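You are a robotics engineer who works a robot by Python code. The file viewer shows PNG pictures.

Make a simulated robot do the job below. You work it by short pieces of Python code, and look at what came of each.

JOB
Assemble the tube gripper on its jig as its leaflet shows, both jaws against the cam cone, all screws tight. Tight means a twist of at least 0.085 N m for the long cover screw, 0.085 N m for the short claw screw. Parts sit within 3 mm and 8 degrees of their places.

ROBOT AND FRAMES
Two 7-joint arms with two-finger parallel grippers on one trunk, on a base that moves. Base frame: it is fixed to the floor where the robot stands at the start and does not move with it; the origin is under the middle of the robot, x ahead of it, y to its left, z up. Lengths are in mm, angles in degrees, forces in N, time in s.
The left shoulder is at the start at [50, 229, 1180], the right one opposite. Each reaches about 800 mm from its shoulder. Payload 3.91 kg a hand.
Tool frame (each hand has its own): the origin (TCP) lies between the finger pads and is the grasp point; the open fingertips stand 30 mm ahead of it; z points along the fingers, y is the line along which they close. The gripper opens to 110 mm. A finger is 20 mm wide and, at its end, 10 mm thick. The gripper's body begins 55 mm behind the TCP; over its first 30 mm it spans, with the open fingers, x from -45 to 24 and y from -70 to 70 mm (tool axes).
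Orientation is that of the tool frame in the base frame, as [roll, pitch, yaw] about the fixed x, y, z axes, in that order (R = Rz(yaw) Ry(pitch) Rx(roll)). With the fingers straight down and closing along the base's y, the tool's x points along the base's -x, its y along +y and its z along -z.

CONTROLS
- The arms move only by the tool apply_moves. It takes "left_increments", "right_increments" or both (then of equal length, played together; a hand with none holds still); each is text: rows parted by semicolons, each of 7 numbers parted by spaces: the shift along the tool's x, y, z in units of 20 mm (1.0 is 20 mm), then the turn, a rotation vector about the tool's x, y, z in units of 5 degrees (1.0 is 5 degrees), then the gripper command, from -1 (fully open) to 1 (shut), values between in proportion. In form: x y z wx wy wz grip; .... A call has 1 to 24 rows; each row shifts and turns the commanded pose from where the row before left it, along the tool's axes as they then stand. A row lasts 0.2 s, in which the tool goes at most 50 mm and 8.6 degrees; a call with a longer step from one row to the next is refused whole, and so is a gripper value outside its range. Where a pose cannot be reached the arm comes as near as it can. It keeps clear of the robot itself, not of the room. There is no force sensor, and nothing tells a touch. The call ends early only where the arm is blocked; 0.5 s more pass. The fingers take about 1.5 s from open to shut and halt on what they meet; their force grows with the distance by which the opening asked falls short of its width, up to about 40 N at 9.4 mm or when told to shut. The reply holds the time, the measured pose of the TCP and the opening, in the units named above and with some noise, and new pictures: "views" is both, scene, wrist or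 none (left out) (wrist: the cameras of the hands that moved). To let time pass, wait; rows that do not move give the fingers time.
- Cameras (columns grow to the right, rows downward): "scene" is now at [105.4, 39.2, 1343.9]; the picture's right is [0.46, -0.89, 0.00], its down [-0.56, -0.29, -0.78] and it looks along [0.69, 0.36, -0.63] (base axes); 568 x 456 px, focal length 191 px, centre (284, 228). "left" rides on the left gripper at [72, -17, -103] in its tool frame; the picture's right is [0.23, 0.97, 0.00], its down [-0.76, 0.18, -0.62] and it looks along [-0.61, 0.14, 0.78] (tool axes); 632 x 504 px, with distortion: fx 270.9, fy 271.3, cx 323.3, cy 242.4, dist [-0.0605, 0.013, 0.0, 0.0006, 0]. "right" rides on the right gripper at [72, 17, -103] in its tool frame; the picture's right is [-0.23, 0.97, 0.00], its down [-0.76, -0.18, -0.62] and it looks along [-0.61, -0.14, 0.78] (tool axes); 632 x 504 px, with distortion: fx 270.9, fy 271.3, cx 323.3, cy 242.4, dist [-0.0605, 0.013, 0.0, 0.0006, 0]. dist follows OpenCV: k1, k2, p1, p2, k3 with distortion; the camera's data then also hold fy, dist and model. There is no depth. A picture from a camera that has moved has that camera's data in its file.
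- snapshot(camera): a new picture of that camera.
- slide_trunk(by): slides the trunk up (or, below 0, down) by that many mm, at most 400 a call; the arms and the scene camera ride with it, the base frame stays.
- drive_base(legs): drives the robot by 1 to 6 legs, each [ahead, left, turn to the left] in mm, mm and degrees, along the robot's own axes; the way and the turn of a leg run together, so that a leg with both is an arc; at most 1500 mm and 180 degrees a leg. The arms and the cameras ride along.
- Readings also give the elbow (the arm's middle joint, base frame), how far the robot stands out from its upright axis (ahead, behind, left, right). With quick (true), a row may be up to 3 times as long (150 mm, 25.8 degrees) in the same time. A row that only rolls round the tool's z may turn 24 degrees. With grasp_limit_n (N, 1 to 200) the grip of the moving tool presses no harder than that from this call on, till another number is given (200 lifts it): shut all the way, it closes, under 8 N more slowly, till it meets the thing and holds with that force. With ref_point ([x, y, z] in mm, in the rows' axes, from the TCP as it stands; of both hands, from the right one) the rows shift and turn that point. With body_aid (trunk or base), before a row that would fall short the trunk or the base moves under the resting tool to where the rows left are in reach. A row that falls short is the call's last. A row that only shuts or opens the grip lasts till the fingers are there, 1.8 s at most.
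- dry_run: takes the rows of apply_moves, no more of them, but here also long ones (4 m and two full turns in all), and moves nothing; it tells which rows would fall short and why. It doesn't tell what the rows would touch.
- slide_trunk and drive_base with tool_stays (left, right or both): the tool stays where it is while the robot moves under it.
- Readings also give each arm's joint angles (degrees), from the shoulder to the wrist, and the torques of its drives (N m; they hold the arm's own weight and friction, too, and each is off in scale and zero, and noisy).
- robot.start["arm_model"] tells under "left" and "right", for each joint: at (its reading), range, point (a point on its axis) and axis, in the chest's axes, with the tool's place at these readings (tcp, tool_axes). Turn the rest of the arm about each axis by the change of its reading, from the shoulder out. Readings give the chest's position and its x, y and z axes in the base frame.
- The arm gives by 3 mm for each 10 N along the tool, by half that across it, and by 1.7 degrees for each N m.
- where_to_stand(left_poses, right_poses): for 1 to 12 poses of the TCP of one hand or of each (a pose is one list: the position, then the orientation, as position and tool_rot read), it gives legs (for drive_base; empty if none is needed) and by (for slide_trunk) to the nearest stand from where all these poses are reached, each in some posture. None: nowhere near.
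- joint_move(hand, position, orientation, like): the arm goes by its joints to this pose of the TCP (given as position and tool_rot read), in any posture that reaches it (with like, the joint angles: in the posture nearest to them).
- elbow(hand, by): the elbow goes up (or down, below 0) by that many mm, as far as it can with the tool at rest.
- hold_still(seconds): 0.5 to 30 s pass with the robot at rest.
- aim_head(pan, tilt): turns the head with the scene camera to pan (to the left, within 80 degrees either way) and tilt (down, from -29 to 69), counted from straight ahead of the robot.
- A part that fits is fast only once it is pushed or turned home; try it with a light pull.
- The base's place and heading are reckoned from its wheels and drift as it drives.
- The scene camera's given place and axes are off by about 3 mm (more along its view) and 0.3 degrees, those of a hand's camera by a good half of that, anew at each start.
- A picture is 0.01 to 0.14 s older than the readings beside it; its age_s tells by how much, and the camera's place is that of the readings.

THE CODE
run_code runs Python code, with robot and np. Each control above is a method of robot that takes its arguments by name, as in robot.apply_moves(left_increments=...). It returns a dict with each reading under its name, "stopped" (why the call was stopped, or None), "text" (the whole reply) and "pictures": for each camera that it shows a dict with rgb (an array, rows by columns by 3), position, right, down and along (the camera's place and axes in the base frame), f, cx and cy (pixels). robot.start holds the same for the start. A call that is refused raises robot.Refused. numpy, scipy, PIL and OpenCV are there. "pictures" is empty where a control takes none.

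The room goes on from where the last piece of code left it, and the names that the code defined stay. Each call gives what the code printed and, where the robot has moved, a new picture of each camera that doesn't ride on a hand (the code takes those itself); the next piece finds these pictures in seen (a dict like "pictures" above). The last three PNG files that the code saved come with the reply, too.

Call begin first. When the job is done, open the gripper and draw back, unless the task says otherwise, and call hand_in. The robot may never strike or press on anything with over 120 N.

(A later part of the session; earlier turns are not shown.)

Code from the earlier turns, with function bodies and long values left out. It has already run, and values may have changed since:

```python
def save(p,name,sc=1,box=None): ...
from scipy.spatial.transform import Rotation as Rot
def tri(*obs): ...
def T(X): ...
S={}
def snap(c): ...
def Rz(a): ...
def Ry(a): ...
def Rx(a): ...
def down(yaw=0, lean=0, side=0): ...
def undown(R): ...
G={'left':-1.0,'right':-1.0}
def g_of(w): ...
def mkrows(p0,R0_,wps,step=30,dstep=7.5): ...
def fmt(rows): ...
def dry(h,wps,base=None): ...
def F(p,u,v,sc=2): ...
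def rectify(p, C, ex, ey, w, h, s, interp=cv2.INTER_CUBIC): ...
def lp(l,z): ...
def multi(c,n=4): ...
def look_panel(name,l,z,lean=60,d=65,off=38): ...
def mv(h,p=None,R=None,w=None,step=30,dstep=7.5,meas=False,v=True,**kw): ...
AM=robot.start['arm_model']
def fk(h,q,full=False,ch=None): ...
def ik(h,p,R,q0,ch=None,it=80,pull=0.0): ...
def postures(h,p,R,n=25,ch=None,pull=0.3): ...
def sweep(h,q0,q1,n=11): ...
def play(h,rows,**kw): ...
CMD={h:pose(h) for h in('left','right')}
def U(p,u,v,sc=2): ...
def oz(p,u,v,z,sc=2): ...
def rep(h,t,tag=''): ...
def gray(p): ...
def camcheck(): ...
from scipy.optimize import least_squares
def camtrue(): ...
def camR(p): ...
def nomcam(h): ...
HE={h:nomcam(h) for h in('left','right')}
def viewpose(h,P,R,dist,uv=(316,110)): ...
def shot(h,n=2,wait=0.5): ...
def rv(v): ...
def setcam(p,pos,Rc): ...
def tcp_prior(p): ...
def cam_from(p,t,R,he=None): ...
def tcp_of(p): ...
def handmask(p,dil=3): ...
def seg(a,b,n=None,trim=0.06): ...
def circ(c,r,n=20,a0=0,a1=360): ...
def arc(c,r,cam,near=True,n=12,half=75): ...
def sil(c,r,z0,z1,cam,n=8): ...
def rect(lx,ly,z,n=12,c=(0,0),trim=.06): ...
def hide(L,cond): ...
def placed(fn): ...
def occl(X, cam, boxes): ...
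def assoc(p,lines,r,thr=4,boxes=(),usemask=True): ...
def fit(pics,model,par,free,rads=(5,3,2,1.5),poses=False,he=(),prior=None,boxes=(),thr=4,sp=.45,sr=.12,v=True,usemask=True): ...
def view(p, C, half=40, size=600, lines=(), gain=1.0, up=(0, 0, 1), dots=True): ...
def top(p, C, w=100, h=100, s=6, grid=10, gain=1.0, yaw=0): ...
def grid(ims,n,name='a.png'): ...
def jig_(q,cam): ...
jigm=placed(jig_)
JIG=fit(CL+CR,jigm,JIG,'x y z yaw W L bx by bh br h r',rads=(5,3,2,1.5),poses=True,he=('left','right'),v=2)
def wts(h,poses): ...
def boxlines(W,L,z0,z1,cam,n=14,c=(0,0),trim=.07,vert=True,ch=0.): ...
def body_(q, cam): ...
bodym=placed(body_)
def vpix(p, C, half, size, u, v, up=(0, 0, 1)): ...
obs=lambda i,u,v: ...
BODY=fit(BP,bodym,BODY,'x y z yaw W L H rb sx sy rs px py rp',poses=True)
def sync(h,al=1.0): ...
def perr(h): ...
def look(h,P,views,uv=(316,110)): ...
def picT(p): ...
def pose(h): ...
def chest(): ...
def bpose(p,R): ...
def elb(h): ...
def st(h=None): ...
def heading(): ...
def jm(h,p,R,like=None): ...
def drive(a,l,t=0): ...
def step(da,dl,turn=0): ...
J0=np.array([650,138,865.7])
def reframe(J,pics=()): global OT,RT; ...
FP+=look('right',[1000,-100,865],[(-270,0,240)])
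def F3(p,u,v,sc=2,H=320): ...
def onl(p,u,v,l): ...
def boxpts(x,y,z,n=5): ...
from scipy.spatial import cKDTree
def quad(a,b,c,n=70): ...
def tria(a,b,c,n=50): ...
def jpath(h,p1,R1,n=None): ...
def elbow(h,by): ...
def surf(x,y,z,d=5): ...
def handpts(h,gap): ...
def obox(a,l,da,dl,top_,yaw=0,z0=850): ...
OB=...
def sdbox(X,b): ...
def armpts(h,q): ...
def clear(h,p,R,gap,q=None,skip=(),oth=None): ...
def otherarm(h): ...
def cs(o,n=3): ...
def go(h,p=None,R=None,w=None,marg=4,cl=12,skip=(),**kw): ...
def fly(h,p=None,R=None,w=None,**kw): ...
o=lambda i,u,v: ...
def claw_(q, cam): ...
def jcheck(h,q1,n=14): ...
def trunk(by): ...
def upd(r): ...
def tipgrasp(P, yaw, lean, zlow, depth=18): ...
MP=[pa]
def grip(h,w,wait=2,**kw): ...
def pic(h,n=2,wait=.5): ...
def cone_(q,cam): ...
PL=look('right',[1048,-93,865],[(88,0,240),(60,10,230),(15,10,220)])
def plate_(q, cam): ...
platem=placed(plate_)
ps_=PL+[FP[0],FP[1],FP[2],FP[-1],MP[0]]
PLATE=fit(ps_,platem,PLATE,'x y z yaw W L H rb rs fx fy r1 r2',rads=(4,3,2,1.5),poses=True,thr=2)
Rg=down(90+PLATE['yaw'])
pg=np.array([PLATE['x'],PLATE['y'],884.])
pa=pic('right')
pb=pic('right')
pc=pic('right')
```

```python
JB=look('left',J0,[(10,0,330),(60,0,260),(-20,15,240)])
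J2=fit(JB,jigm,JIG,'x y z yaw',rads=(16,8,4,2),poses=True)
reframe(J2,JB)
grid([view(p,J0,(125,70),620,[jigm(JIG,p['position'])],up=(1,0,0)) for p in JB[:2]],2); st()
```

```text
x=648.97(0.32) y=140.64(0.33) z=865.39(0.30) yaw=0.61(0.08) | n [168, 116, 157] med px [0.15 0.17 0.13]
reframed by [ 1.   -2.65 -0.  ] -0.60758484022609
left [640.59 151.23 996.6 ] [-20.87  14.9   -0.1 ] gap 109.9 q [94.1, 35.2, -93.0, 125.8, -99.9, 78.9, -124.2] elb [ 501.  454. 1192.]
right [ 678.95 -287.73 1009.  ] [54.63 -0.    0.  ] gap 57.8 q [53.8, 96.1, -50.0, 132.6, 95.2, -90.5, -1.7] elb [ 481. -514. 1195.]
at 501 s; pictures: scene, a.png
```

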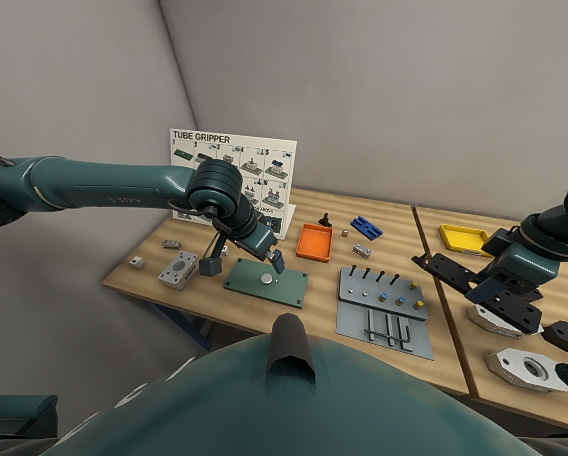

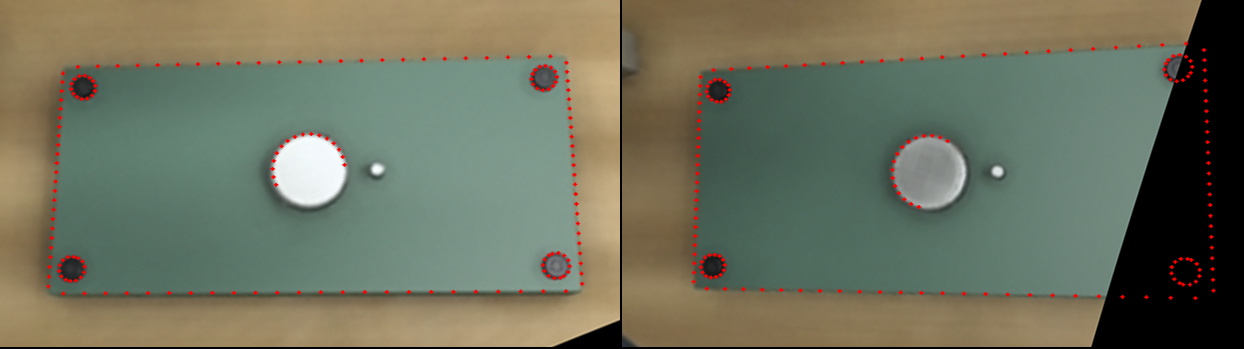

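```python
lib2=r'''
SCENE=[(jigm,JIG)]; SBOX=[]
def scenem(par,cam): return [l for m,q in SCENE for l in m(q,cam)]
def locate(p,boxes=(),rads=(4,2,1.5),v=False):
    fit([p],scenem,{},'',rads=rads,poses=True,boxes=list(boxes)+SBOX,v=False,thr=3)
    t,R=tcp_of(p); t0,R0_=tcp_prior(p)
    if v: print('located',p['h'],'n',len(p['assoc'][0]),'vs reading',t-t0,Rot.from_matrix(R@R0_.T).as_rotvec(degrees=True))
    return p
def P_(q): return np.array([q['x'],q['y'],q['z']]),Rz(q['yaw'])@rv([q.get('rx',0),q.get('ry',0),0])
def setP(q,t,R):
    q=dict(q); zc=R[:,2]; yaw=np.degrees(np.arctan2(R[1,0],R[0,0]))
    for i in range(4):
        r=Rot.from_matrix(Rz(-yaw)@R).as_rotvec(degrees=True); yaw+=r[2]
    q.update(x=t[0],y=t[1],z=t[2],yaw=yaw,rx=r[0],ry=r[1]); return q
def rel(T_,q):
    t,R=P_(q); return T_[1].T@(t-T_[0]),T_[1].T@R
def carry(T_,H_,q): return setP(q,T_[0]+T_[1]@H_[0],T_[1]@H_[1])
def show(q): return 'x %.2f y %.2f z %.2f yaw %.2f rx %.2f ry %.2f'%tuple(q.get(k,0) for k in('x','y','z','yaw','rx','ry'))
def pbox(q,c,half):
    t,R=P_(q); return (t+R@c,R,np.array(half,float))
def handboxes(h,T_,gap):
    t,R=T_; g=gap/2
    return [(t+R@[0,s*(g+7),-12],R,np.array([11,8,43.])) for s in(-1,1)]+[(t+R@[-10,0,-82],R,np.array([36,57,28.]))]
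def tool_for(H_,t,R):
    Rt=R@H_[1].T; return np.array(t,float)-Rt@H_[0],Rt
def nudge(h,d=(0,0,0),rot=(0,0,0),about=None,step=2.,dstep=1.5,**kw):
    p,R=CMD[h]; Q=rv(np.array(rot,float)); c=p if about is None else np.array(about,float)
    if not mv(h,c+Q@(p-c)+d,Q@R,step=step,dstep=dstep,v=False,**kw): raise Exception('short')
'''
open('lib2.py','w').write(lib2); exec(lib2)
OBSV=look('left',J0+[0,0,10],[(-45,35,290)]); st('left')
p=pic('right'); T_=tcp_of(p)
Hp=rel((pg,Rg),PLATE); q=carry(T_,Hp,PLATE); q=fit([p],platem,q,'x y z yaw rx ry',rads=(4,2,1.5),thr=2); print(Hp[0],rel(T_,q)[0]); Hp=rel(T_,q)
t_,R_=tool_for(Hp,J0+[0,0,12.4+35],np.eye(3))
fly('right',[660,-60,1000],down(90,0)); fly('right',t_+[0,0,40],R_); fly('right',t_,R_,step=10,skip=('boss','jig')); st('right')
pr_=pic('right'); pl_=pic('left',wait=0)
q=carry(tcp_of(pr_),Hp,PLATE); bx=[pbox(q,[0,0,-6],[30,86,7.5])]
locate(pr_,bx,v=True); locate(pl_,bx+handboxes('right',tcp_of(pr_),58),v=True)
q=carry(tcp_of(pr_),Hp,PLATE); print('by hand camera',show(q)); q2=fit([pr_,pl_],platem,q,'x y z yaw rx ry',rads=(3,1.5),thr=2)
grid([view(p,J0+[0,0,25],(115,75),620,[scenem(0,p['position']),platem(q2,p['position'])],gain=1.5) for p in (pr_,pl_)],2)
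```

```text
-45 35 near joint limit: [  91.   69.  -89.  142.  -97.   57. -165.]
left [640.59 151.23 996.6 ] [-20.87  14.9   -0.1 ] gap 109.9 q [94.1, 35.2, -93.0, 125.8, -99.9, 78.9, -124.2] elb [ 501.  454. 1192.]
x=677.96(0.07) y=-288.06(0.05) z=986.93(0.13) yaw=-35.43(0.09) rx=-0.21(0.22) ry=0.00(0.39) | n [125] med px [0.21]
[ 0.    0.   20.42] [-0.56  0.21 22.17]
Traceback (most recent call last):
  File "code78", line 36, in <module>
    fly('right',[660,-60,1000],down(90,0)); fly('right',t_+[0,0,40],R_); fly('right',t_,R_,step=10,skip=('boss','jig')); st('right')
    ~~~^^^^^^^^^^^^^^^^^^^^^^^^^^^^^^^^^^^
  File "code51", line 59, in fly
    go(h,p,R,w,**kw); e,a=perr(h)
    ~~^^^^^^^^^^^^^^
  File "code51", line 50, in go
    if (m<np.minimum(marg,m0-1)).any(): raise Exception('near joint limit: %s'%np.round(jp[int(m.min(1).argmin())][0]))
                                        ^^^^^^^^^^^^^^^^^^^^^^^^^^^^^^^^^^^^^^^^^^^^^^^^^^^^^^^^^^^^^^^^^^^^^^^^^^^^^^^
Exception: near joint limit: [  65.   41.  -59.  129.   83. -112.    7.]
at 502 s; pictures: scene
```

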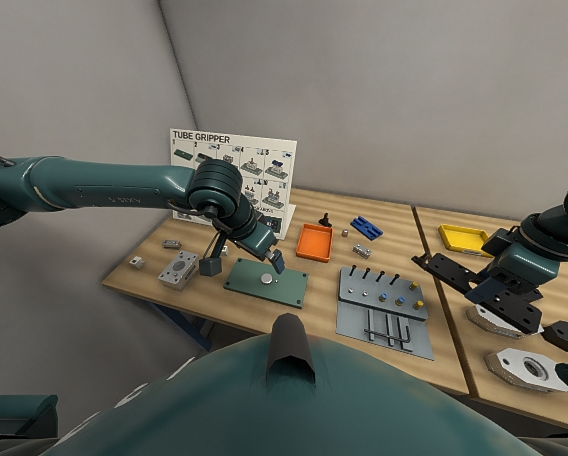

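```python
lib3=r'''
def armset(h,p,R,gap,q): return [(cKDTree(np.vstack(list(handpts(h,gap).values()))@R.T+p),0)]+[(cKDTree(X),r) for k,X,r in armpts(h,q)]
def yawpath(h,p1,y1,lean1,side1=0,lift=None):
    y0,l0,s0=undown(CMD[h][1]); return y0
def ikpath(h,wps,q=None,base=None):
    p0,R0_=base or CMD[h]; q=np.array(S[h+'_joint angles'] if q is None else q,float); rg=np.array(AM[h]['range']); mg=999
    for p1,R1 in wps:
        r_=Rot.from_matrix(R0_.T@R1).as_rotvec(); n=int(1+max(np.linalg.norm(p1-p0)/90,np.linalg.norm(r_)/.6))
        for s in np.linspace(0,1,n+1)[1:]:
            q,e=ik(h,p0+(p1-p0)*s,R0_@Rot.from_rotvec(r_*s).as_matrix(),q,it=10); mg=min(mg,np.minimum(q-rg[:,0],rg[:,1]-q).min() if e<2 else -1)
        p0,R0_=p1,R1
    return q,mg
def findview(h,P,az,el,works,q0,dists=(170,200,230,270),tol=25,cl=22,n=4,gap=110):
    # camera looks toward heading az, el below the horizon; works: poses (p,R,gap) of the other hand to keep clear of
    o='left' if h=='right' else 'right'; oth=[]
    for p,R,g in works: oth+=armset(o,p,R,g,ikpath(o,[(p,R)])[0])
    c,Rc=HE[h]; rg=np.array(AM[h]['range']); C=[]; P=np.array(P,float); s=1 if h=='left' else -1
    for uv in[(316,70),(316,140),(110,70),(520,70),(60,130),(570,130),(200,60),(430,60)]:
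        d=np.array([(uv[0]-323.3)/271,(uv[1]-242.4)/271,1]); d=Rc@d/np.linalg.norm(d)
        for da in(0,-tol/2,tol/2,-tol,tol):
            for e_ in(el,el+10):
                w=Rz(az+da)@[np.cos(np.radians(e_)),0,-np.sin(np.radians(e_))]
                sol=least_squares(lambda x:down(*x)@d-w,[az+da,70-e_]); 
                if sol.cost>1e-6: continue
                R=down(*sol.x)
                for D in dists: C.append((D*np.abs(d@Rc[:,2])**.7+abs(da)*1.0+(e_-el)*1.5,P-R@(c+D*d),R,sol.x,uv,D))
    out=[]
    for sc,p,R,x,uv,D in sorted(C,key=lambda c_:c_[0]):
        X=np.vstack([v[::7] for v in handpts(h,gap).values()])@R.T+p
        if X[:,2].min()<880 or min(T_.query(X)[0].min()-r for T_,r in oth)<cl: continue
        q,e=ik(h,p,R,q0,it=25); mg=np.minimum(q-rg[:,0],rg[:,1]-q).min()
        if e>1 or mg<10 or abs(q[5])<15: continue
        cc=clear(h,p,R,gap,q,(),oth)
        if cc[0][0]<cl: continue
        print('score %.0f'%sc,p.round(),x.round(),uv,D,q.round(),cs(cc,1)); out.append((p,x))
        if len(out)>=n: break
    return out
'''
open('lib3.py','w').write(lib3); exec(lib3)
fly('right',[690,-170,1000],down(75,0)); elbow('right',70)
t_,R_=tool_for(Hp,J0+[0,0,12.4+35],np.eye(3))
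V=findview('left',J0+[0,0,15],-45,30,[(t_,R_,58),(t_-[0,0,35],R_,80),(t_+[0,0,50],R_,80)],S['left_joint angles'])
```

```text
right [ 690.92 -167.82  999.1 ] [74.93 -0.    0.  ] gap 57.8 q [88.4, 69.7, -85.9, 131.4, 91.3, -92.4, 1.9] elb [ 602. -454. 1177.]
at 505 s; pictures: scene
```

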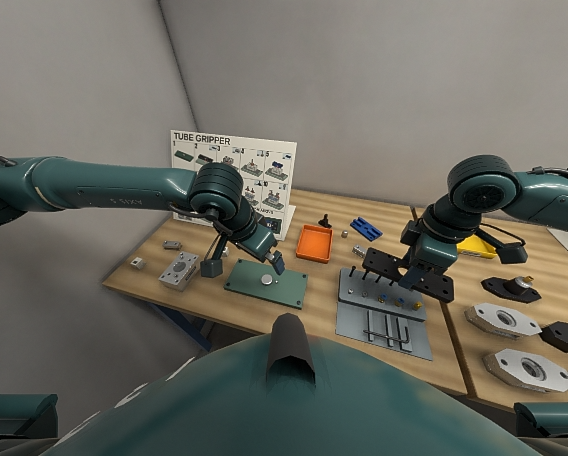

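```python
fly('left',[660,190,1020],down(0,0))
step(-70,0)
fly('left',[650,160,1020],down(0,0),step=20); JB=[pic('left')]+look('left',J0,[(-20,15,240)])
J2=fit(JB,jigm,JIG,'x y z yaw',rads=(16,8,4,2),poses=True); reframe(J2,JB); st()
V=findview('left',J0+[0,0,15],-45,30,[(t_,R_,58),(t_-[0,0,35],R_,80),(t_+[0,0,50],R_,80)],S['left_joint angles'])
```

```text
left at [ 658.99  185.98 1019.9 ] [ 0.03 -0.1  -0.3 ] err [-1.01 -4.02 -0.1 ] [-0.3   0.1   0.03] gap 109.9
chest [ 228.99   -7.52 1171.5 ] heading 15.32196267606374 []
x=650.29(0.37) y=138.89(0.39) z=865.75(0.34) yaw=0.04(0.09) | n [163, 153] med px [0.13 0.14]
reframed by [-0.29 -0.89  0.  ] -0.04499304325358924
left [638.07 153.4  997.  ] [-19.92  14.9   -0.2 ] gap 109.9 q [94.0, 30.1, -92.7, 110.5, -97.7, 77.6, -133.6] elb [ 448.  432. 1189.]
right [ 620.53 -169.03  999.9 ] [74.98 -0.    0.  ] gap 57.8 q [88.6, 69.7, -84.3, 131.3, 92.4, -93.6, 1.9] elb [ 534. -457. 1171.]
score 217 [678. 293. 939.] [-18.  10.] (60, 130) 230 [  89.   41.  -96.   95.  -95.   74. -158.] fing-body 30
at 512 s; pictures: scene
```

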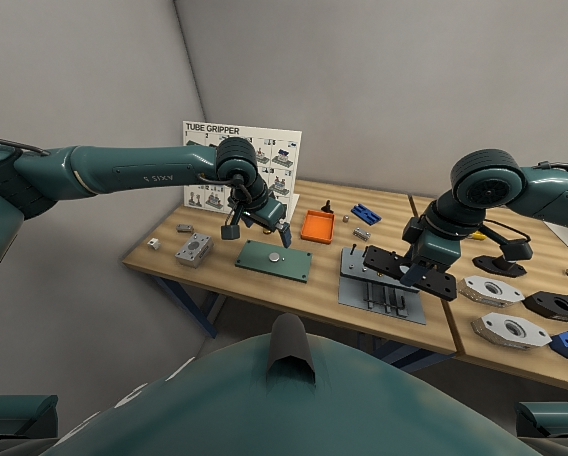

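```python
fly('right',[620,-260,1000],down(60,0))
fly('left',[640,230,1050],down(0,0),w=30); st('left')
q0=np.array(S['left_joint angles'])
def wq(q5,q6,q7): return np.r_[q0[:4],q5,q6,q7]
keys=[q0,wq(q0[4],-30,q0[6]+20),wq(q0[4]+180,-30,q0[6]+100),wq(q0[4]+180,-q0[5],q0[6]+180)]
qs=[]
for a,b in zip(keys[:-1],keys[1:]):
    n=int(np.ceil(np.abs(b-a).max()/4.5)); qs+=[a+(b-a)*s for s in np.linspace(0,1,n+1)[1:]]
oth=otherarm('left'); W=[]
for q in qs[::3]:
    p,R=fk('left',q); W.append(clear('left',p,R,30,q,(),oth)[0])
print(len(qs),min(W)); print(np.array([fk('left',q)[0] for q in qs[::10]]))
```

```text
left [ 639.    231.44 1051.5 ] [-0.02  0.1   0.2 ] gap 30.4 q [101.3, 33.9, -91.5, 98.5, -80.2, 93.4, -130.5] elb [ 431.  449. 1220.]
86 (np.float64(63.630762926149316), 'upper', 'leftwall')
[[ 647.22  221.01 1052.68]
 [ 730.03  123.78 1116.06]
 [ 760.67   87.26 1250.43]
 [ 757.2   125.03 1344.06]
 [ 803.7   161.49 1301.6 ]
 [ 815.3   165.89 1229.88]
 [ 785.17  135.64 1170.91]
 [ 735.99  116.9  1127.03]
 [ 675.04  188.48 1060.85]]
at 515 s; pictures: scene
```

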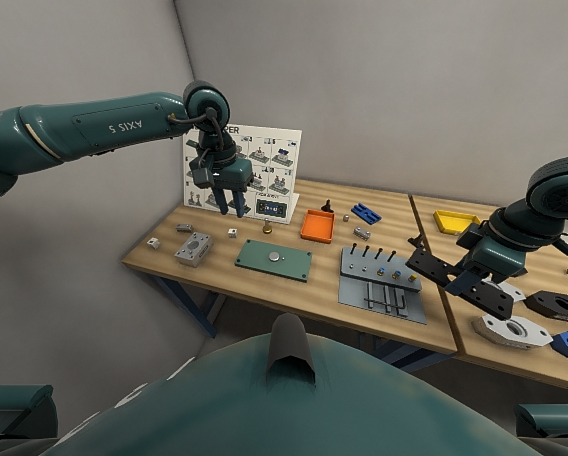

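```python
for i in range(0,len(qs),8):
    wps=[(*fk('left',q),G['left']) for q in qs[i:i+8]]
    ok=play('left',mkrows(*CMD['left'],wps,step=40,dstep=8)); CMD['left']=wps[-1][:2]
    dq=np.array(S['left_joint angles'])-qs[min(i+7,len(qs)-1)]; print(ok,dq.round())
    if not ok or np.abs(dq).max()>45: break
sync('left'); st('left')
```

```text
True [-8. -0. 11.  0. -6.  7.  1.]
True [-15.  -2.  20.   0. -12.  13.   1.]
True [-23.  -5.  31.   0. -18.  21.   0.]
True [-45. -27.  66.   0. -58.  52.  10.]
left [ 763.06  131.62 1345.2 ] [  46.48   -7.4  -121.9 ] gap 30.4 q [56.4, 6.9, -26.0, 98.8, -120.3, 21.5, -92.1] elb [ 464.  325. 1016.]
at 523 s; pictures: scene
```

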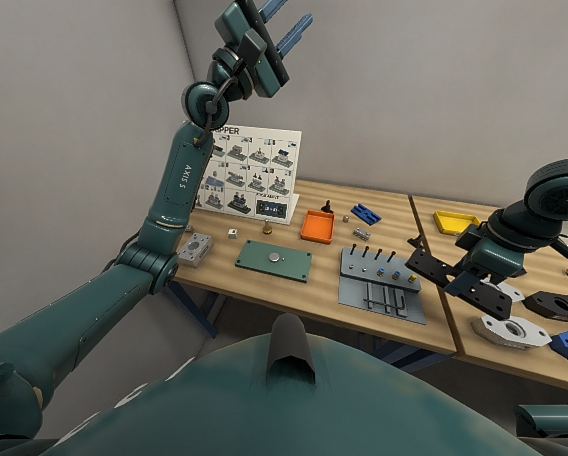

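```python
q0=np.array(S['left_joint angles']); q1=np.r_[q0[:4],q0[4]+180,-q0[5],q0[6]+180]
if jcheck('left',q1)>40: jm('left',*pose('left'),q1)
```

```text
worst ((np.float64(310.4380892296504), 'cam', 'other arm'), array([ 768.,  147., 1353.])) lowest 1345.0 far 769.0
left [ 762.26  130.29 1345.5 ] [  46.38   -7.3  -121.7 ] gap 30.4 q [90.5, 33.4, -77.2, 98.8, 120.0, 21.4, 66.7] elb [ 436.  445. 1178.]
at 529 s; pictures: scene
```

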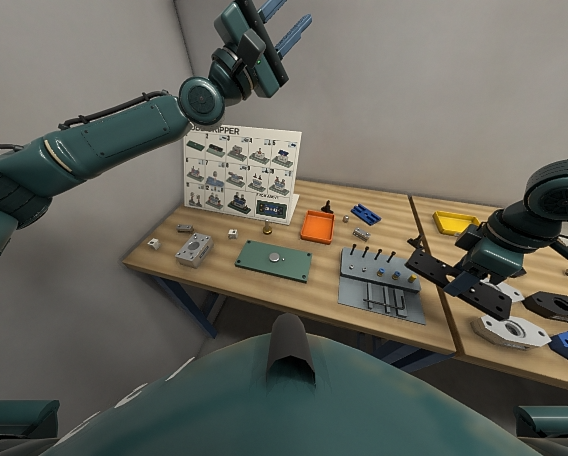

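```python
q0=np.array(S['left_joint angles']); q1=np.r_[[101,34,-91,98.5],100,-35,55]
if jcheck('left',q1)>40: jm('left',*fk('left',q1),q1)
if S['left_joint angles'][5]<-15 and S['left_joint angles'][4]>0:
    fly('left',[660,210,1050],down(0,0),step=20,dstep=5); st('left')
```

```text
worst ((np.float64(63.399542305370346), 'upper', 'leftwall'), array([ 744.,  108., 1147.])) lowest 1147.0 far 763.0
left [ 743.18  109.08 1147.  ] [ 20.48  28.9  -53.7 ] gap 30.4 q [98.5, 34.0, -87.8, 98.4, 98.2, -37.1, 55.3] elb [ 429.  448. 1212.]
left [ 661.55  208.33 1050.5 ] [ 0.08  0.3  -0.1 ] gap 30.4 q [107.7, 27.7, -101.8, 93.0, 105.3, -85.7, 48.0] elb [ 444.  422. 1259.]
at 533 s; pictures: scene
```

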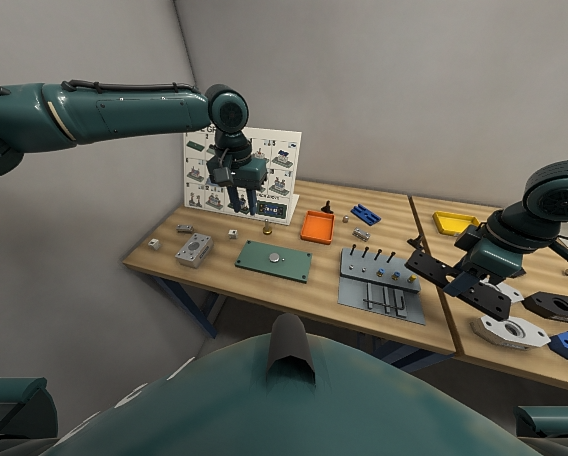

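```python
grip('left',110)
t_,R_=tool_for(Hp,J0+[0,0,12.4+35],np.eye(3))
V=findview('left',J0+[0,0,15],-25,25,[(t_,R_,58),(t_-[0,0,35],R_,80),(t_+[0,0,50],R_,80)],S['left_joint angles'],n=6)
```

```text
at 535 s; pictures: scene
```

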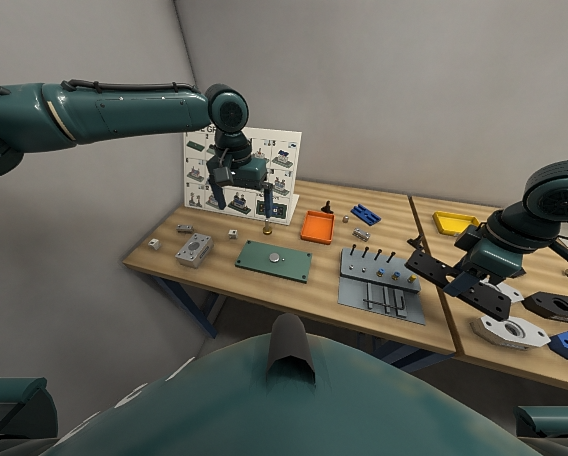

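```python
from collections import Counter
def findview(h,P,az,el,works,q0=None,dists=(170,200,230,270),tol=25,cl=22,n=3,gap=110):
    o='left' if h=='right' else 'right'; oth=[]; why=Counter(); q0=S[h+'_joint angles'] if q0 is None else q0
    for p,R,g in works: oth+=armset(o,p,R,g,ikpath(o,[(p,R)])[0])
    c,Rc=HE[h]; rg=np.array(AM[h]['range']); C=[]; P=np.array(P,float)
    for uv in[(316,70),(316,140),(110,70),(520,70),(60,130),(570,130),(200,60),(430,60)]:
        d=np.array([(uv[0]-323.3)/271,(uv[1]-242.4)/271,1]); d=Rc@d/np.linalg.norm(d)
        for da in(0,-tol/2,tol/2,-tol,tol):
            for e_ in(el,el+10,el+20):
                w=Rz(az+da)@[np.cos(np.radians(e_)),0,-np.sin(np.radians(e_))]
                sol=least_squares(lambda x:down(*x)@d-w,[az+da,70-e_])
                if sol.cost>1e-6: continue
                R=down(*sol.x)
                for D in dists: C.append((D*np.abs(d@Rc[:,2])**.7+abs(da)*1.0+(e_-el)*1.5,P-R@(c+D*d),R,sol.x,uv,D,az+da,e_))
    out=[]; X0=np.vstack([v[::7] for v in handpts(h,gap).values()])
    for sc,p,R,x,uv,D,a_,e_ in sorted(C,key=lambda c_:c_[0]):
        X=X0@R.T+p
        if X[:,2].min()<875: why['low']+=1; continue
        if min(T_.query(X)[0].min()-r for T_,r in oth)<cl: why['other']+=1; continue
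        q,e=ik(h,p,R,q0,it=25); m=np.minimum(q-rg[:,0],rg[:,1]-q)
        if e>1 or m.min()<8: why['q%d'%(m.argmin()+1)]+=1; continue
        if q[5]*q0[5]<0 or abs(q[5])<22: why['sing']+=1; continue
        cc=clear(h,p,R,gap,q,(),oth)
        if cc[0][0]<cl: why[cc[0][1]+'-'+cc[0][2]]+=1; continue
        print('score %.0f'%sc,p.round(),x.round(),uv,D,'az',a_,'el',e_,q.round(),cs(cc,1)); out.append((p,x))
        if len(out)>=n: break
    if len(out)<n: print(why)
    return out
W_=[(t_,R_,58),(t_-[0,0,35],R_,80),(t_+[0,0,50],R_,80)]
V=findview('left',J0+[0,0,15],-25,25,W_)
V=findview('left',J0+[0,0,15],-60,25,W_)
```

```text
score 217 [516. 223. 935.] [48. 18.] (60, 130) 230 az 0 el 35 [ 105.   35. -119.  135.   71.  -79.  134.] fing-other arm 25
score 235 [648. 275. 970.] [-2. 20.] (110, 70) 230 az -50 el 45 [ 102.   46. -110.  112.   78.  -64.   53.] fing-other arm 23
score 242 [483. 125. 986.] [-97.  12.] (570, 130) 270 az -25 el 45 [ 97.  37. -98. 133.  96. -72. -17.] fing-other arm 41
score 202 [727. 280. 927.] [-43.  32.] (60, 130) 230 az -85 el 25 [ 86.  43. -99.  89.  96. -47. -16.] fing-jig 28
score 204 [690. 292. 935.] [-25.  18.] (60, 130) 230 az -72.5 el 35 [  94.   43. -106.   97.   87.  -60.   15.] upper-leftwall 31
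score 217 [723. 279. 935.] [-37.  18.] (60, 130) 230 az -85 el 35 [  91.   37. -102.   86.   93.  -61.   -4.] fing-pad2 30
at 535 s; pictures: none, as the robot has not moved
```

```python
fly('left',[560,250,1020],down(35,10)); fly('left',[510,230,937],down(48,18),step=15); st('left')
fly('right',[660,-60,1000],down(90,0)); fly('right',t_+[0,0,40],R_); fly('right',t_,R_,step=10,skip=('boss','jig')); st('right')
def both(w='right'):
    a=pic(w); b=pic('left' if w=='right' else 'right',wait=0); return a,b
pr_,pl_=both()
q=carry(tcp_of(pr_),Hp,PLATE); bx=[pbox(q,[0,0,-6],[30,86,7.5])]
locate(pr_,bx,v=True); locate(pl_,bx+handboxes('right',tcp_of(pr_),58),v=True)
q=carry(tcp_of(pr_),Hp,PLATE); print('by hand camera',show(q)); q2=fit([pr_,pl_],platem,q,'x y z yaw rx ry',rads=(3,1.5),thr=2)
grid([view(p,J0+[0,0,25],(115,75),620,[scenem(0,p['position']),platem(q2,p['position'])],gain=1.5) for p in (pr_,pl_)],2)
```

```text
left [509.09 229.13 935.8 ] [47.98 17.9  -0.2 ] gap 109.7 q [105.5, 36.5, -119.4, 136.4, 70.3, -79.4, 134.5] elb [ 417.  459. 1233.]
right at [653.28 134.08 935.2 ] [90.18  0.3   0.1 ] err [ 3.09 -3.3  -0.07] [0.16 0.13 0.1 ] gap 57.8
right [649.98 137.75 937.3 ] [89.58 -0.3  -0.1 ] gap 57.8 q [81.3, 8.9, -87.8, 85.5, 81.3, -90.4, 2.1] elb [ 639. -163. 1131.]
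located right n 21 vs reading [ 0.52 -0.47  0.39] [-0.09 -0.06  0.05]
located left n 23 vs reading [0.56 0.09 0.6 ] [-0.04 -0.11  0.06]
by hand camera x 649.94 y 137.22 z 916.02 yaw -0.38 rx -0.48 ry -0.14
x=649.90(0.08) y=137.18(0.05) z=916.40(0.12) yaw=-0.37(0.10) rx=-0.13(0.21) ry=0.48(0.27) | n [126, 39] med px [0.37 0.43]
at 548 s; pictures: scene, a.png
```

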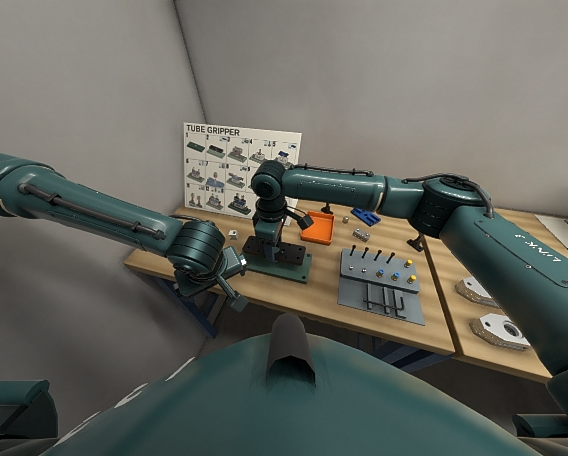

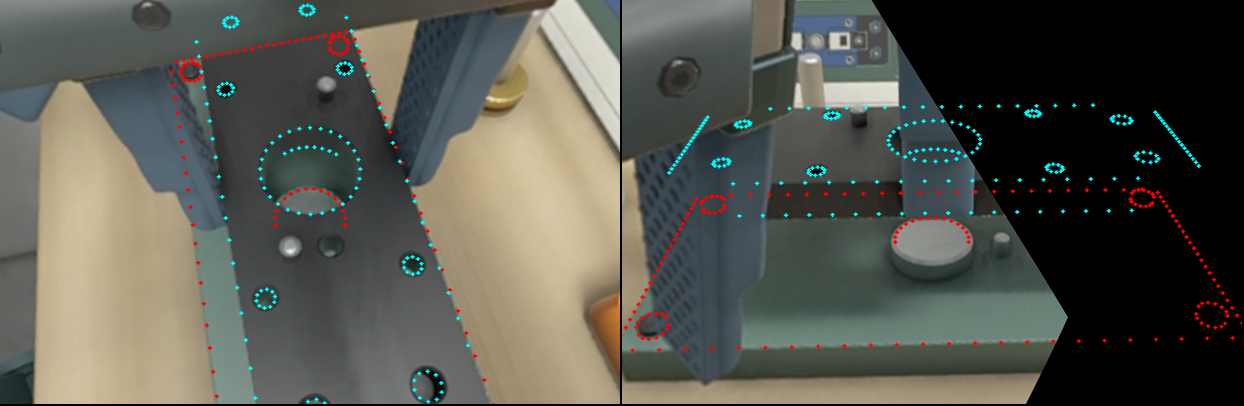

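```python
def measure(h,model,q,H_,half,cen,gap,free='x y z yaw',use=(0,1),thr=2,v=True,rads=(3,1.5)):
    pw,po=both(h); q=carry(tcp_of(pw),H_,q); bx=[pbox(q,cen,half)]
    locate(pw,bx); hb=handboxes(h,tcp_of(pw),gap); locate(po,bx+hb)
    q1=carry(tcp_of(pw),H_,q)
    q2=fit([[pw,po][i] for i in use],model,q1,free,rads=rads,thr=thr,boxes=hb[:2],v=False,prior=dict(x=1,y=1,z=1,yaw=1,rx=.7,ry=.7)) if free else q1
    if v: print('carried',show(q1),'| fitted',show(q2),'| n',len(pw['assoc'][0]),len(po['assoc'][0]),'| tcp-cmd',tcp_of(pw)[0]-CMD[h][0])
    return q2,pw,po
def trim(h,q,target,yaw=None,gain=1.,z=False,level=True):
    d=np.array(target,float)-[q['x'],q['y'],q['z']]
    if not z: d[2]=0
    r=np.zeros(3)
    if level: r=-Rz(q['yaw'])@[q.get('rx',0),q.get('ry',0),0]
    if yaw is not None: r[2]=(yaw-q['yaw']+180)%360-180
    nudge(h,gain*d,gain*r,about=[q['x'],q['y'],q['z']])
nudge('right',[0,0.7,-26],[0,0,.35],step=4)
for i in range(3):
    q,pw,po=measure('right',platem,PLATE,Hp,[30,86,7.5],[0,0,-6],58)
    if np.hypot(q['x']-650,q['y']-138)<.4 and abs(q['yaw'])<.4: break
    trim('right',q,J0,0,level=False)
grid([view(p,J0+[0,0,15],(60,40),620,[scenem(0,p['position']),platem(q,p['position'])],gain=1.5) for p in (pw,po)],2)
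```

```text
carried x 650.44 y 139.35 z 887.61 yaw -0.14 rx -0.37 ry -0.32 | fitted x 650.43 y 139.40 z 887.89 yaw -0.19 rx -0.37 ry -0.32 | n 125 48 | tcp-cmd [0.32 0.8  0.51]
carried x 649.63 y 137.25 z 887.47 yaw 0.36 rx -0.36 ry -0.37 | fitted x 649.62 y 137.27 z 887.83 yaw 0.23 rx -0.36 ry -0.37 | n 123 50 | tcp-cmd [-0.08  0.08  0.37]
carried x 651.06 y 138.15 z 887.03 yaw -0.02 rx -0.42 ry -0.33 | fitted x 651.01 y 138.19 z 887.17 yaw -0.07 rx -0.42 ry -0.33 | n 122 35 | tcp-cmd [ 0.98  0.28 -0.07]
at 553 s; pictures: scene, a.png
```

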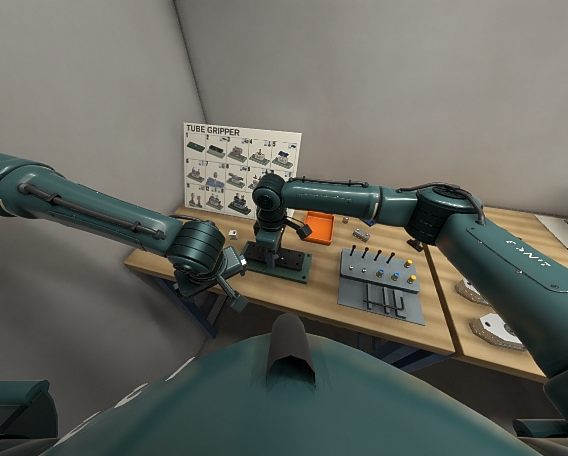

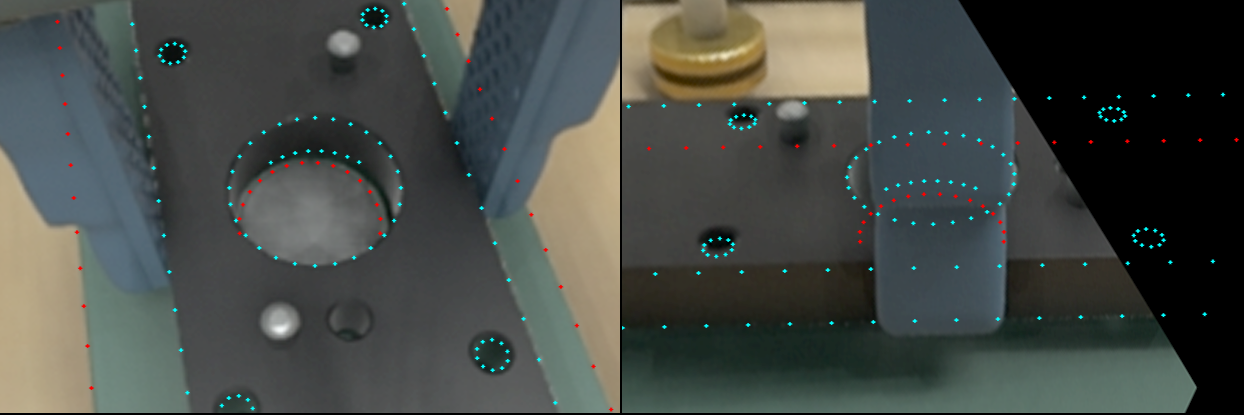

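```python
nudge('right',[0.2,0,-5],step=1)
q,pw,po=measure('right',platem,PLATE,Hp,[30,86,7.5],[0,0,-6],58)
print(S['right_joint torques'])
if tcp_of(pw)[0][2]-CMD['right'][0][2]<1.6:
    nudge('right',[0,0,-6],step=1)
    q,pw,po=measure('right',platem,PLATE,Hp,[30,86,7.5],[0,0,-6],58); print(S['right_joint torques'])
grid([view(p,J0+[0,0,10],(60,40),620,[scenem(0,p['position']),platem(q,p['position'])],gain=1.5) for p in (pw,po)],2)
```

```text
carried x 649.24 y 137.66 z 883.48 yaw -0.02 rx -0.36 ry -0.61 | fitted x 649.26 y 137.71 z 884.01 yaw -0.17 rx -0.36 ry -0.61 | n 124 51 | tcp-cmd [-0.13 -0.04  1.39]
[14.1, -3.09, 6.06, 0.56, 0.48, -0.43, -0.15]
carried x 649.30 y 137.60 z 879.68 yaw 0.02 rx -0.10 ry -0.23 | fitted x 649.27 y 137.63 z 880.10 yaw -0.08 rx -0.10 ry -0.23 | n 123 50 | tcp-cmd [ 0.07 -0.19  3.58]
[12.94, -2.49, 4.25, 0.46, 0.07, -0.12, -0.07]
at 557 s; pictures: scene, a.png
```

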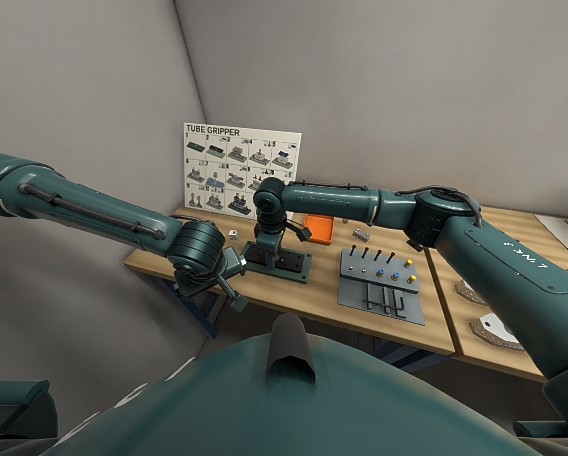

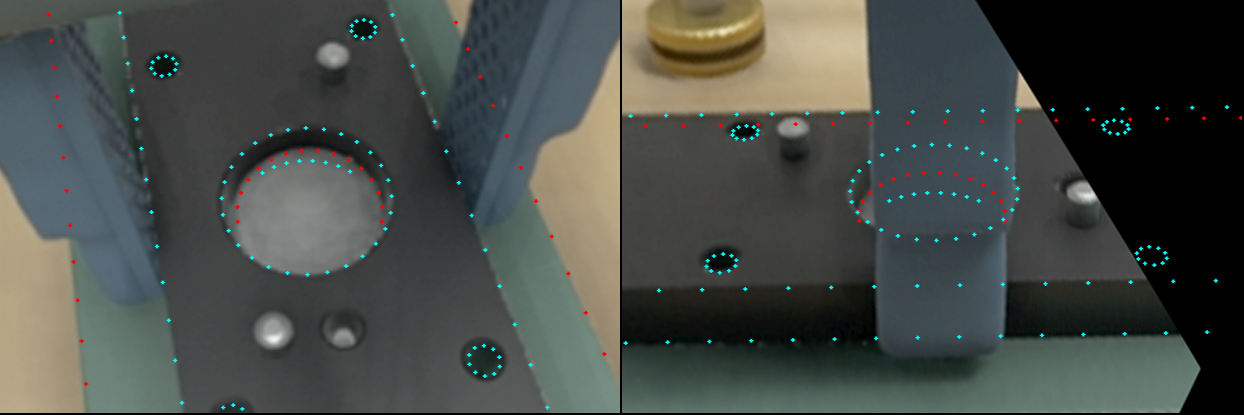

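```python
for i in range(2):
    nudge('right',[0,0,-3],step=1)
    q,pw,po=measure('right',platem,PLATE,Hp,[30,86,7.5],[0,0,-6],58); print(S['right_joint torques'],pose('right')[0],CMD['right'][0])
grid([view(p,J0+[0,0,10],(60,40),620,[scenem(0,p['position']),platem(q,p['position'])],gain=1.5) for p in (pw,po)],2)
```

```text
right at [648.22 137.43 901.5 ] [90.08  0.1  -0.1 ] err [-1.12  0.2   6.23] [-0.04 -0.07 -0.38] gap 57.8
carried x 649.30 y 137.59 z 879.65 yaw 0.02 rx -0.11 ry -0.21 | fitted x 649.25 y 137.61 z 879.98 yaw -0.07 rx -0.11 ry -0.21 | n 122 51 | tcp-cmd [ 0.08 -0.2   6.55]
[10.05, -3.18, 2.2, -0.51, -0.05, 0.19, -0.1] [648.22 137.43 901.5 ] [649.33 137.22 895.27]
right at [648.22 137.43 901.5 ] [90.08  0.1  -0.1 ] err [-1.12  0.2   9.23] [-0.04 -0.07 -0.38] gap 57.8
carried x 649.29 y 137.60 z 879.66 yaw 0.02 rx -0.10 ry -0.21 | fitted x 649.25 y 137.62 z 880.09 yaw -0.05 rx -0.10 ry -0.21 | n 123 51 | tcp-cmd [ 0.07 -0.2   9.56]
[9.29, -3.02, 1.86, -0.27, -0.12, 0.24, -0.09] [648.22 137.43 901.5 ] [649.33 137.22 892.27]
at 559 s; pictures: scene, a.png
```

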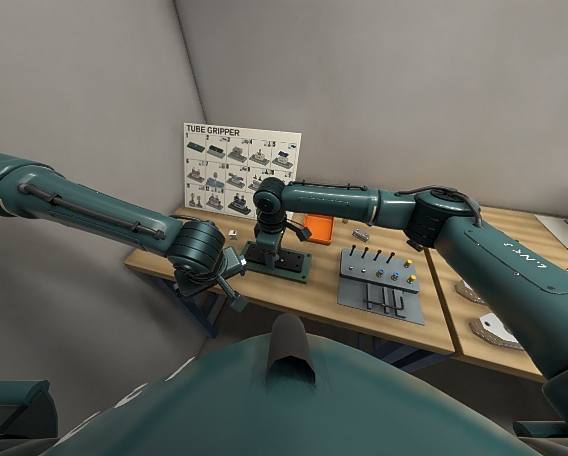

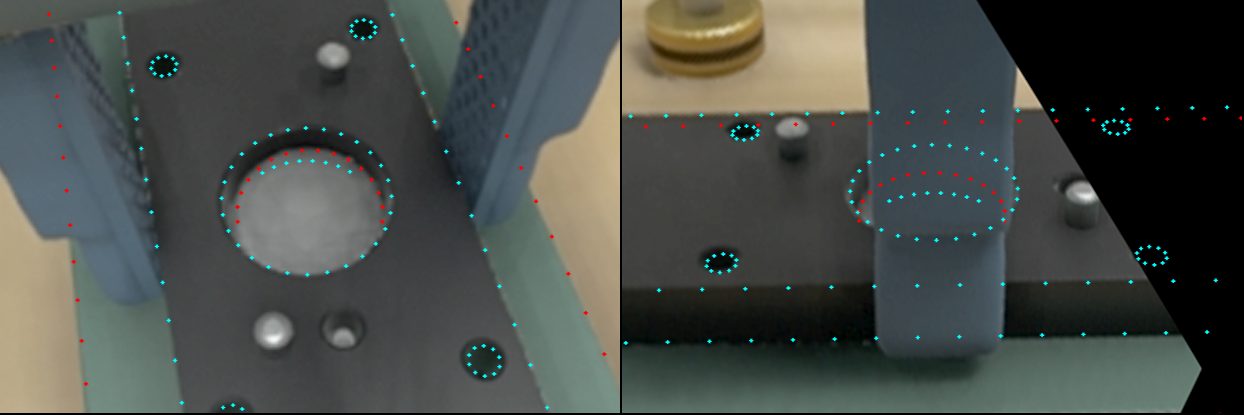

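```python
def mv(h,p=None,R=None,w=None,step=30,dstep=7.5,meas=False,v=True,**kw):
    p0,R0_=pose(h) if meas else CMD[h]
    if p is None: p=CMD[h][0]
    if R is None: R=CMD[h][1]
    p=np.array(p,float)
    if w is not None: G[h]=g_of(w)
    ok=play(h,mkrows(p0,R0_,[(p,R,G[h])],step,dstep),**kw)
    CMD[h]=(p,R.copy()) if ok else pose(h)
    pm,Rm=pose(h)
    if v or not ok: print(h,'at',pm,undown(Rm),'err',pm-p,'gap',S[h+'_finger_gap'])
    return ok
nudge('right',[0,0,8.5],step=2); grip('right',78)
go('right',CMD['right'][0]+[0,0,50],step=8,skip=('jig','boss')); grip('right',110,wait=0)
A1=look('right',J0+[0,0,14],[(90,0,240),(80,25,230)]); A1.append(pic('left'))
PLATE.update(x=649.3,y=137.6,z=879.7,yaw=0,H=13.5,rx=0,ry=0)
JIG['boss']=0; SBOX[:]=[pbox(PLATE,[0,0,-7],[28.5,84,6.5])]
for p in A1: locate(p,v=True)
PLATE=fit(A1,platem,PLATE,'x y z yaw H rx ry',rads=(3,2,1.5),thr=2)
grid([view(p,J0+[0,0,10],(110,60),620,[scenem(0,p['position']),platem(PLATE,p['position'])],gain=1.5,up=(1,0,1)) for p in A1[1:]],2)
```

```text
located right n 93 vs reading [ 0.45 -0.13  0.02] [-0.06 -0.08 -0.02]
located right n 91 vs reading [ 0.62  0.05 -0.09] [ 0.   -0.1   0.06]
located left n 19 vs reading [ 0.73 -0.02  0.7 ] [-0.07 -0.14  0.07]
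x=649.56(0.07) y=137.91(0.07) z=880.13(0.10) yaw=-0.29(0.08) H=12.69(0.16) rx=-0.16(0.11) ry=-0.21(0.18) | n [162, 175, 89] med px [0.49 0.48 0.22]
at 570 s; pictures: scene, a.png
```

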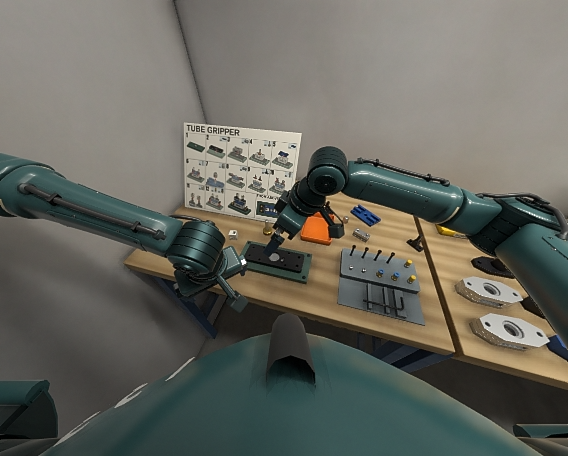

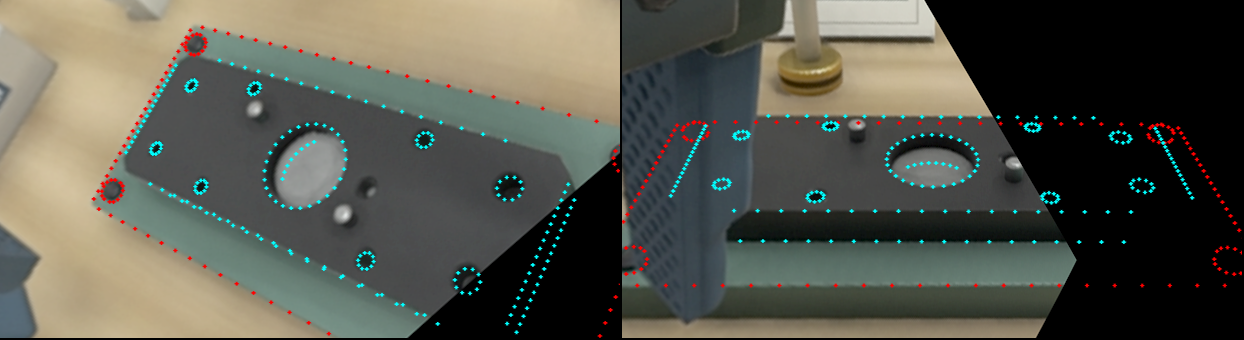

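```python
def plate_(q,cam):  # origin: centre of the top face
    L=boxlines(q['W'],q['L'],-q['H'],0,cam,n=18,trim=.13,vert=False)[:4]+[hide(circ((0,0,0),q['rb'],28),q.get('cov',0))]
    L+=[hide(circ((sx*21.6,sy*38.05,0),q['rs'],10),q.get('cov',0)) for sx in(-1,1) for sy in(-1,1)]
    L+=[hide(circ((s*q['fx'],q['fy'],0),q['r1'],10),q.get('fit',0)) for s in(-1,1)]+[hide(circ((s*q['fx'],-q['fy'],0),q['r2'],10),q.get('fit',0)) for s in(-1,1)]
    return L
platem=placed(plate_); PLATE.update(rx=0,ry=0)
mm=lambda q,cam: platem(q,cam)+scenem(0,cam)
PLATE=fit(A1,mm,PLATE,'x y z yaw W L rb rs fx fy r1 r2',rads=(2,1.5,1.5),thr=2,poses=True,boxes=[pbox(PLATE,[0,0,-7.5],[28,84,6])])
SBOX[:]=[pbox(PLATE,[0,0,-7.5],[28,84,6])]; SCENE[:]=[(jigm,JIG),(platem,PLATE)]
OB['boss']=obox(650,138,58,170,887)
fly('right',[660,-80,1020],down(70,0))
fly('left',[540,270,1010],down(30,10),step=15)
BP=look('left',[615.5,373.5,885],[(0,0,220),(-30,15,210)])
BODY=fit(BP,bodym,BODY,'x y z yaw',rads=(6,3,1.5),poses=True); st('left')
grid([view(p,[BODY['x'],BODY['y'],880],(70,60),450,[bodym(BODY,p['position'])],up=(1,0,0.3)) for p in BP],2)
```

```text
x=649.56(0.11) y=138.26(0.17) z=878.96(0.23) yaw=-0.12(0.08) W=57.76(0.14) L=170.01(0.40) rb=16.01(0.09) rs=3.01(0.09) fx=14.96(0.12) fy=70.05(0.13) r1=2.60(0.15) r2=4.15(0.08) | n [248, 246, 88] med px [0.25 0.25 0.3 ]
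0 0 too close at 0.12 of the way: upper-leftwall 11
-30 15 too close at 0.12 of the way: upper-leftwall 8
Traceback (most recent call last):
  File "code92", line 15, in <module>
    BODY=fit(BP,bodym,BODY,'x y z yaw',rads=(6,3,1.5),poses=True); st('left')
ValueError: need at least one array to concatenate
at 573 s; pictures: scene
```

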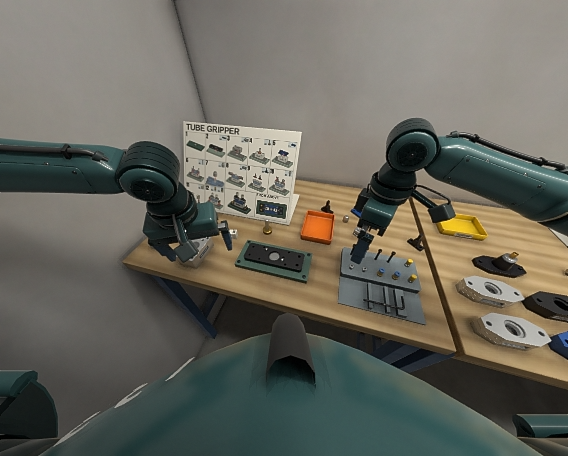

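```python
def relocal(h='left',views=((0,0,290),(-30,15,240)),P=None):
    JB=look(h,J0+[0,0,15] if P is None else P,views)
    def mm(q,cam):
        R=Rz(q['yaw']); t=np.array([q['x'],q['y'],q['z']]); return [(l-J0)@R.T+t for l in scenem(0,R.T@(cam-t)+J0)]
    J=fit(JB,mm,dict(x=650.,y=138.,z=865.7,yaw=0.),'x y z yaw',rads=(8,5,3,1.5),poses=True,boxes=SBOX); reframe(J,JB); return JB
step(0,-42); JB=relocal(); st()
BP=look('left',[615.5,373.5,885],[(-30,15,210),(0,0,220)])
BODY=fit(BP,bodym,BODY,'x y z yaw',rads=(6,3,1.5),poses=True); st('left')
grid([view(p,[BODY['x'],BODY['y'],880],(70,50),450,[bodym(BODY,p['position'])],up=(1,0,0.3)) for p in BP],2)
```

```text
chest [ 228.69  -49.97 1172.4 ] heading 15.292728173674327 []
x=650.15(0.39) y=138.01(0.39) z=865.46(0.34) yaw=0.05(0.09) | n [331, 317] med px [0.25 0.21]
reframed by [-0.15 -0.01 -0.  ] -0.04700482041377387
left [ 644.41  157.03 1011.3 ] [-29.96  14.9   -0.1 ] gap 109.7 q [104.2, 36.6, -102.7, 109.2, 92.7, -69.0, 27.1] elb [ 416.  416. 1232.]
right [ 658.39 -120.7  1019.7 ] [69.94  0.    0.1 ] gap 109.9 q [81.3, 48.1, -72.4, 117.1, 89.9, -102.5, 13.4] elb [ 608. -410. 1145.]
x=614.22(0.35) y=374.47(0.36) z=888.97(0.36) yaw=88.20(0.11) | n [183, 144] med px [0.13 0.13]
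left [639.67 386.44 996.1 ] [ 0.44  0.2  -0.1 ] gap 109.7 q [104.7, 51.7, -108.4, 87.2, 99.4, -83.7, 18.7] elb [ 350.  463. 1217.]
at 586 s; pictures: scene, a.png
```

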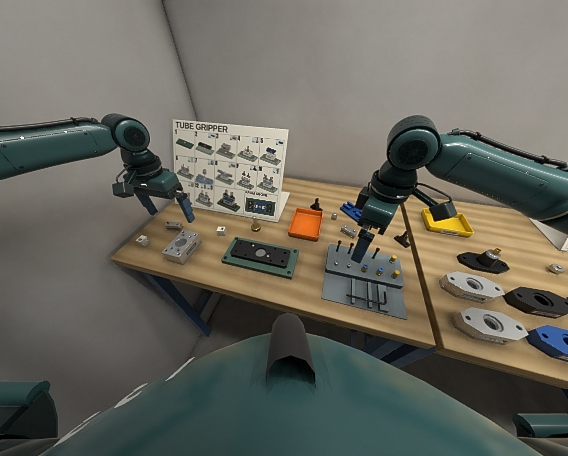

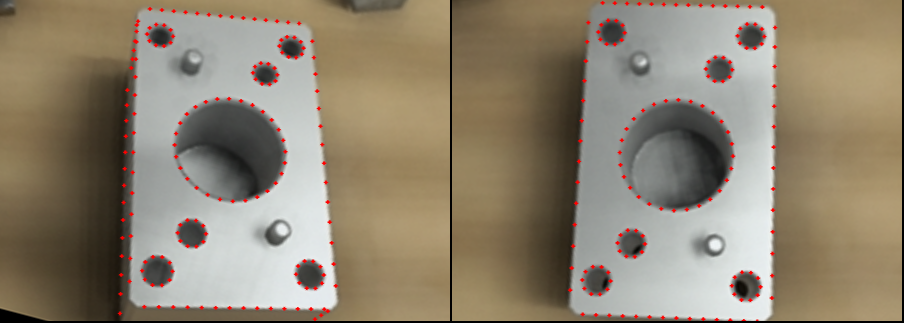

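```python
BODY['H']=39.
Rg=down(BODY['yaw']-90); pg=np.array([BODY['x'],BODY['y'],897.])
fly('left',pg+[0,0,45],Rg,w=80,step=15); go('left',pg,step=6,cl=6,skip=('body',))
print(grip('left',0,grasp_limit_n=200)); pb=pic('left')
q=fit([pb],bodym,BODY,'x y yaw',rads=(4,2,1.5)); Hb0=rel(tcp_of(pb),q)
go('left',pg+[0,0,75],step=8,cl=6,skip=('body',)); del OB['body']; pc=pic('left'); st('left')
q=fit([pc],bodym,carry(tcp_of(pc),Hb0,q),'x y z yaw rx ry',rads=(3,1.5),prior=dict(z=.6,rx=.5,ry=.5)); Hb=rel(tcp_of(pc),q); print(Hb0[0],Hb[0])
save(view(pc,P_(q)[0],(70,50),600,[bodym(q,pc['position'])]),'a.png')
ZB=879+39.
t_,R_=tool_for(Hb,[649.6,138.1,ZB+20],np.eye(3))
W_=[(t_,R_,58),(t_-[0,0,20],R_,80),(t_+[0,0,50],R_,80)]
V=findview('right',J0+[0,0,30],20,20,W_)
```

```text
57.9
x=614.25(0.05) y=374.83(0.08) yaw=88.35(0.13) | n [107] med px [0.38]
left [616.62 375.98 972.  ] [-1.66 -0.2   0.  ] gap 57.9 q [102.3, 55.4, -108.8, 94.7, 96.3, -80.9, 20.8] elb [ 334.  471. 1206.]
x=615.57(0.06) y=375.45(0.08) z=965.73(0.17) yaw=88.29(0.12) rx=0.59(0.12) ry=0.24(0.32) | n [109] med px [0.19]
[0.31 0.17 7.42] [0.59 0.15 6.84]
score 208 [475. 163. 993.] [68. 58.] (60, 130) 270 az 20 el 20 [ 63.   8. -91. 130.  14. -79.  66.] fing-other arm 48
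score 211 [ 494.  146. 1017.] [57. 68.] (110, 70) 270 az 20 el 20 [ 62.   8. -94. 134.  -3. -88.  75.] fing-other arm 29
score 219 [569. 105. 968.] [26. 53.] (316, 140) 230 az 20 el 20 [  69.    7.  -94.  124.   15. -107.   95.] fing-other arm 31
at 595 s; pictures: scene, a.png
```

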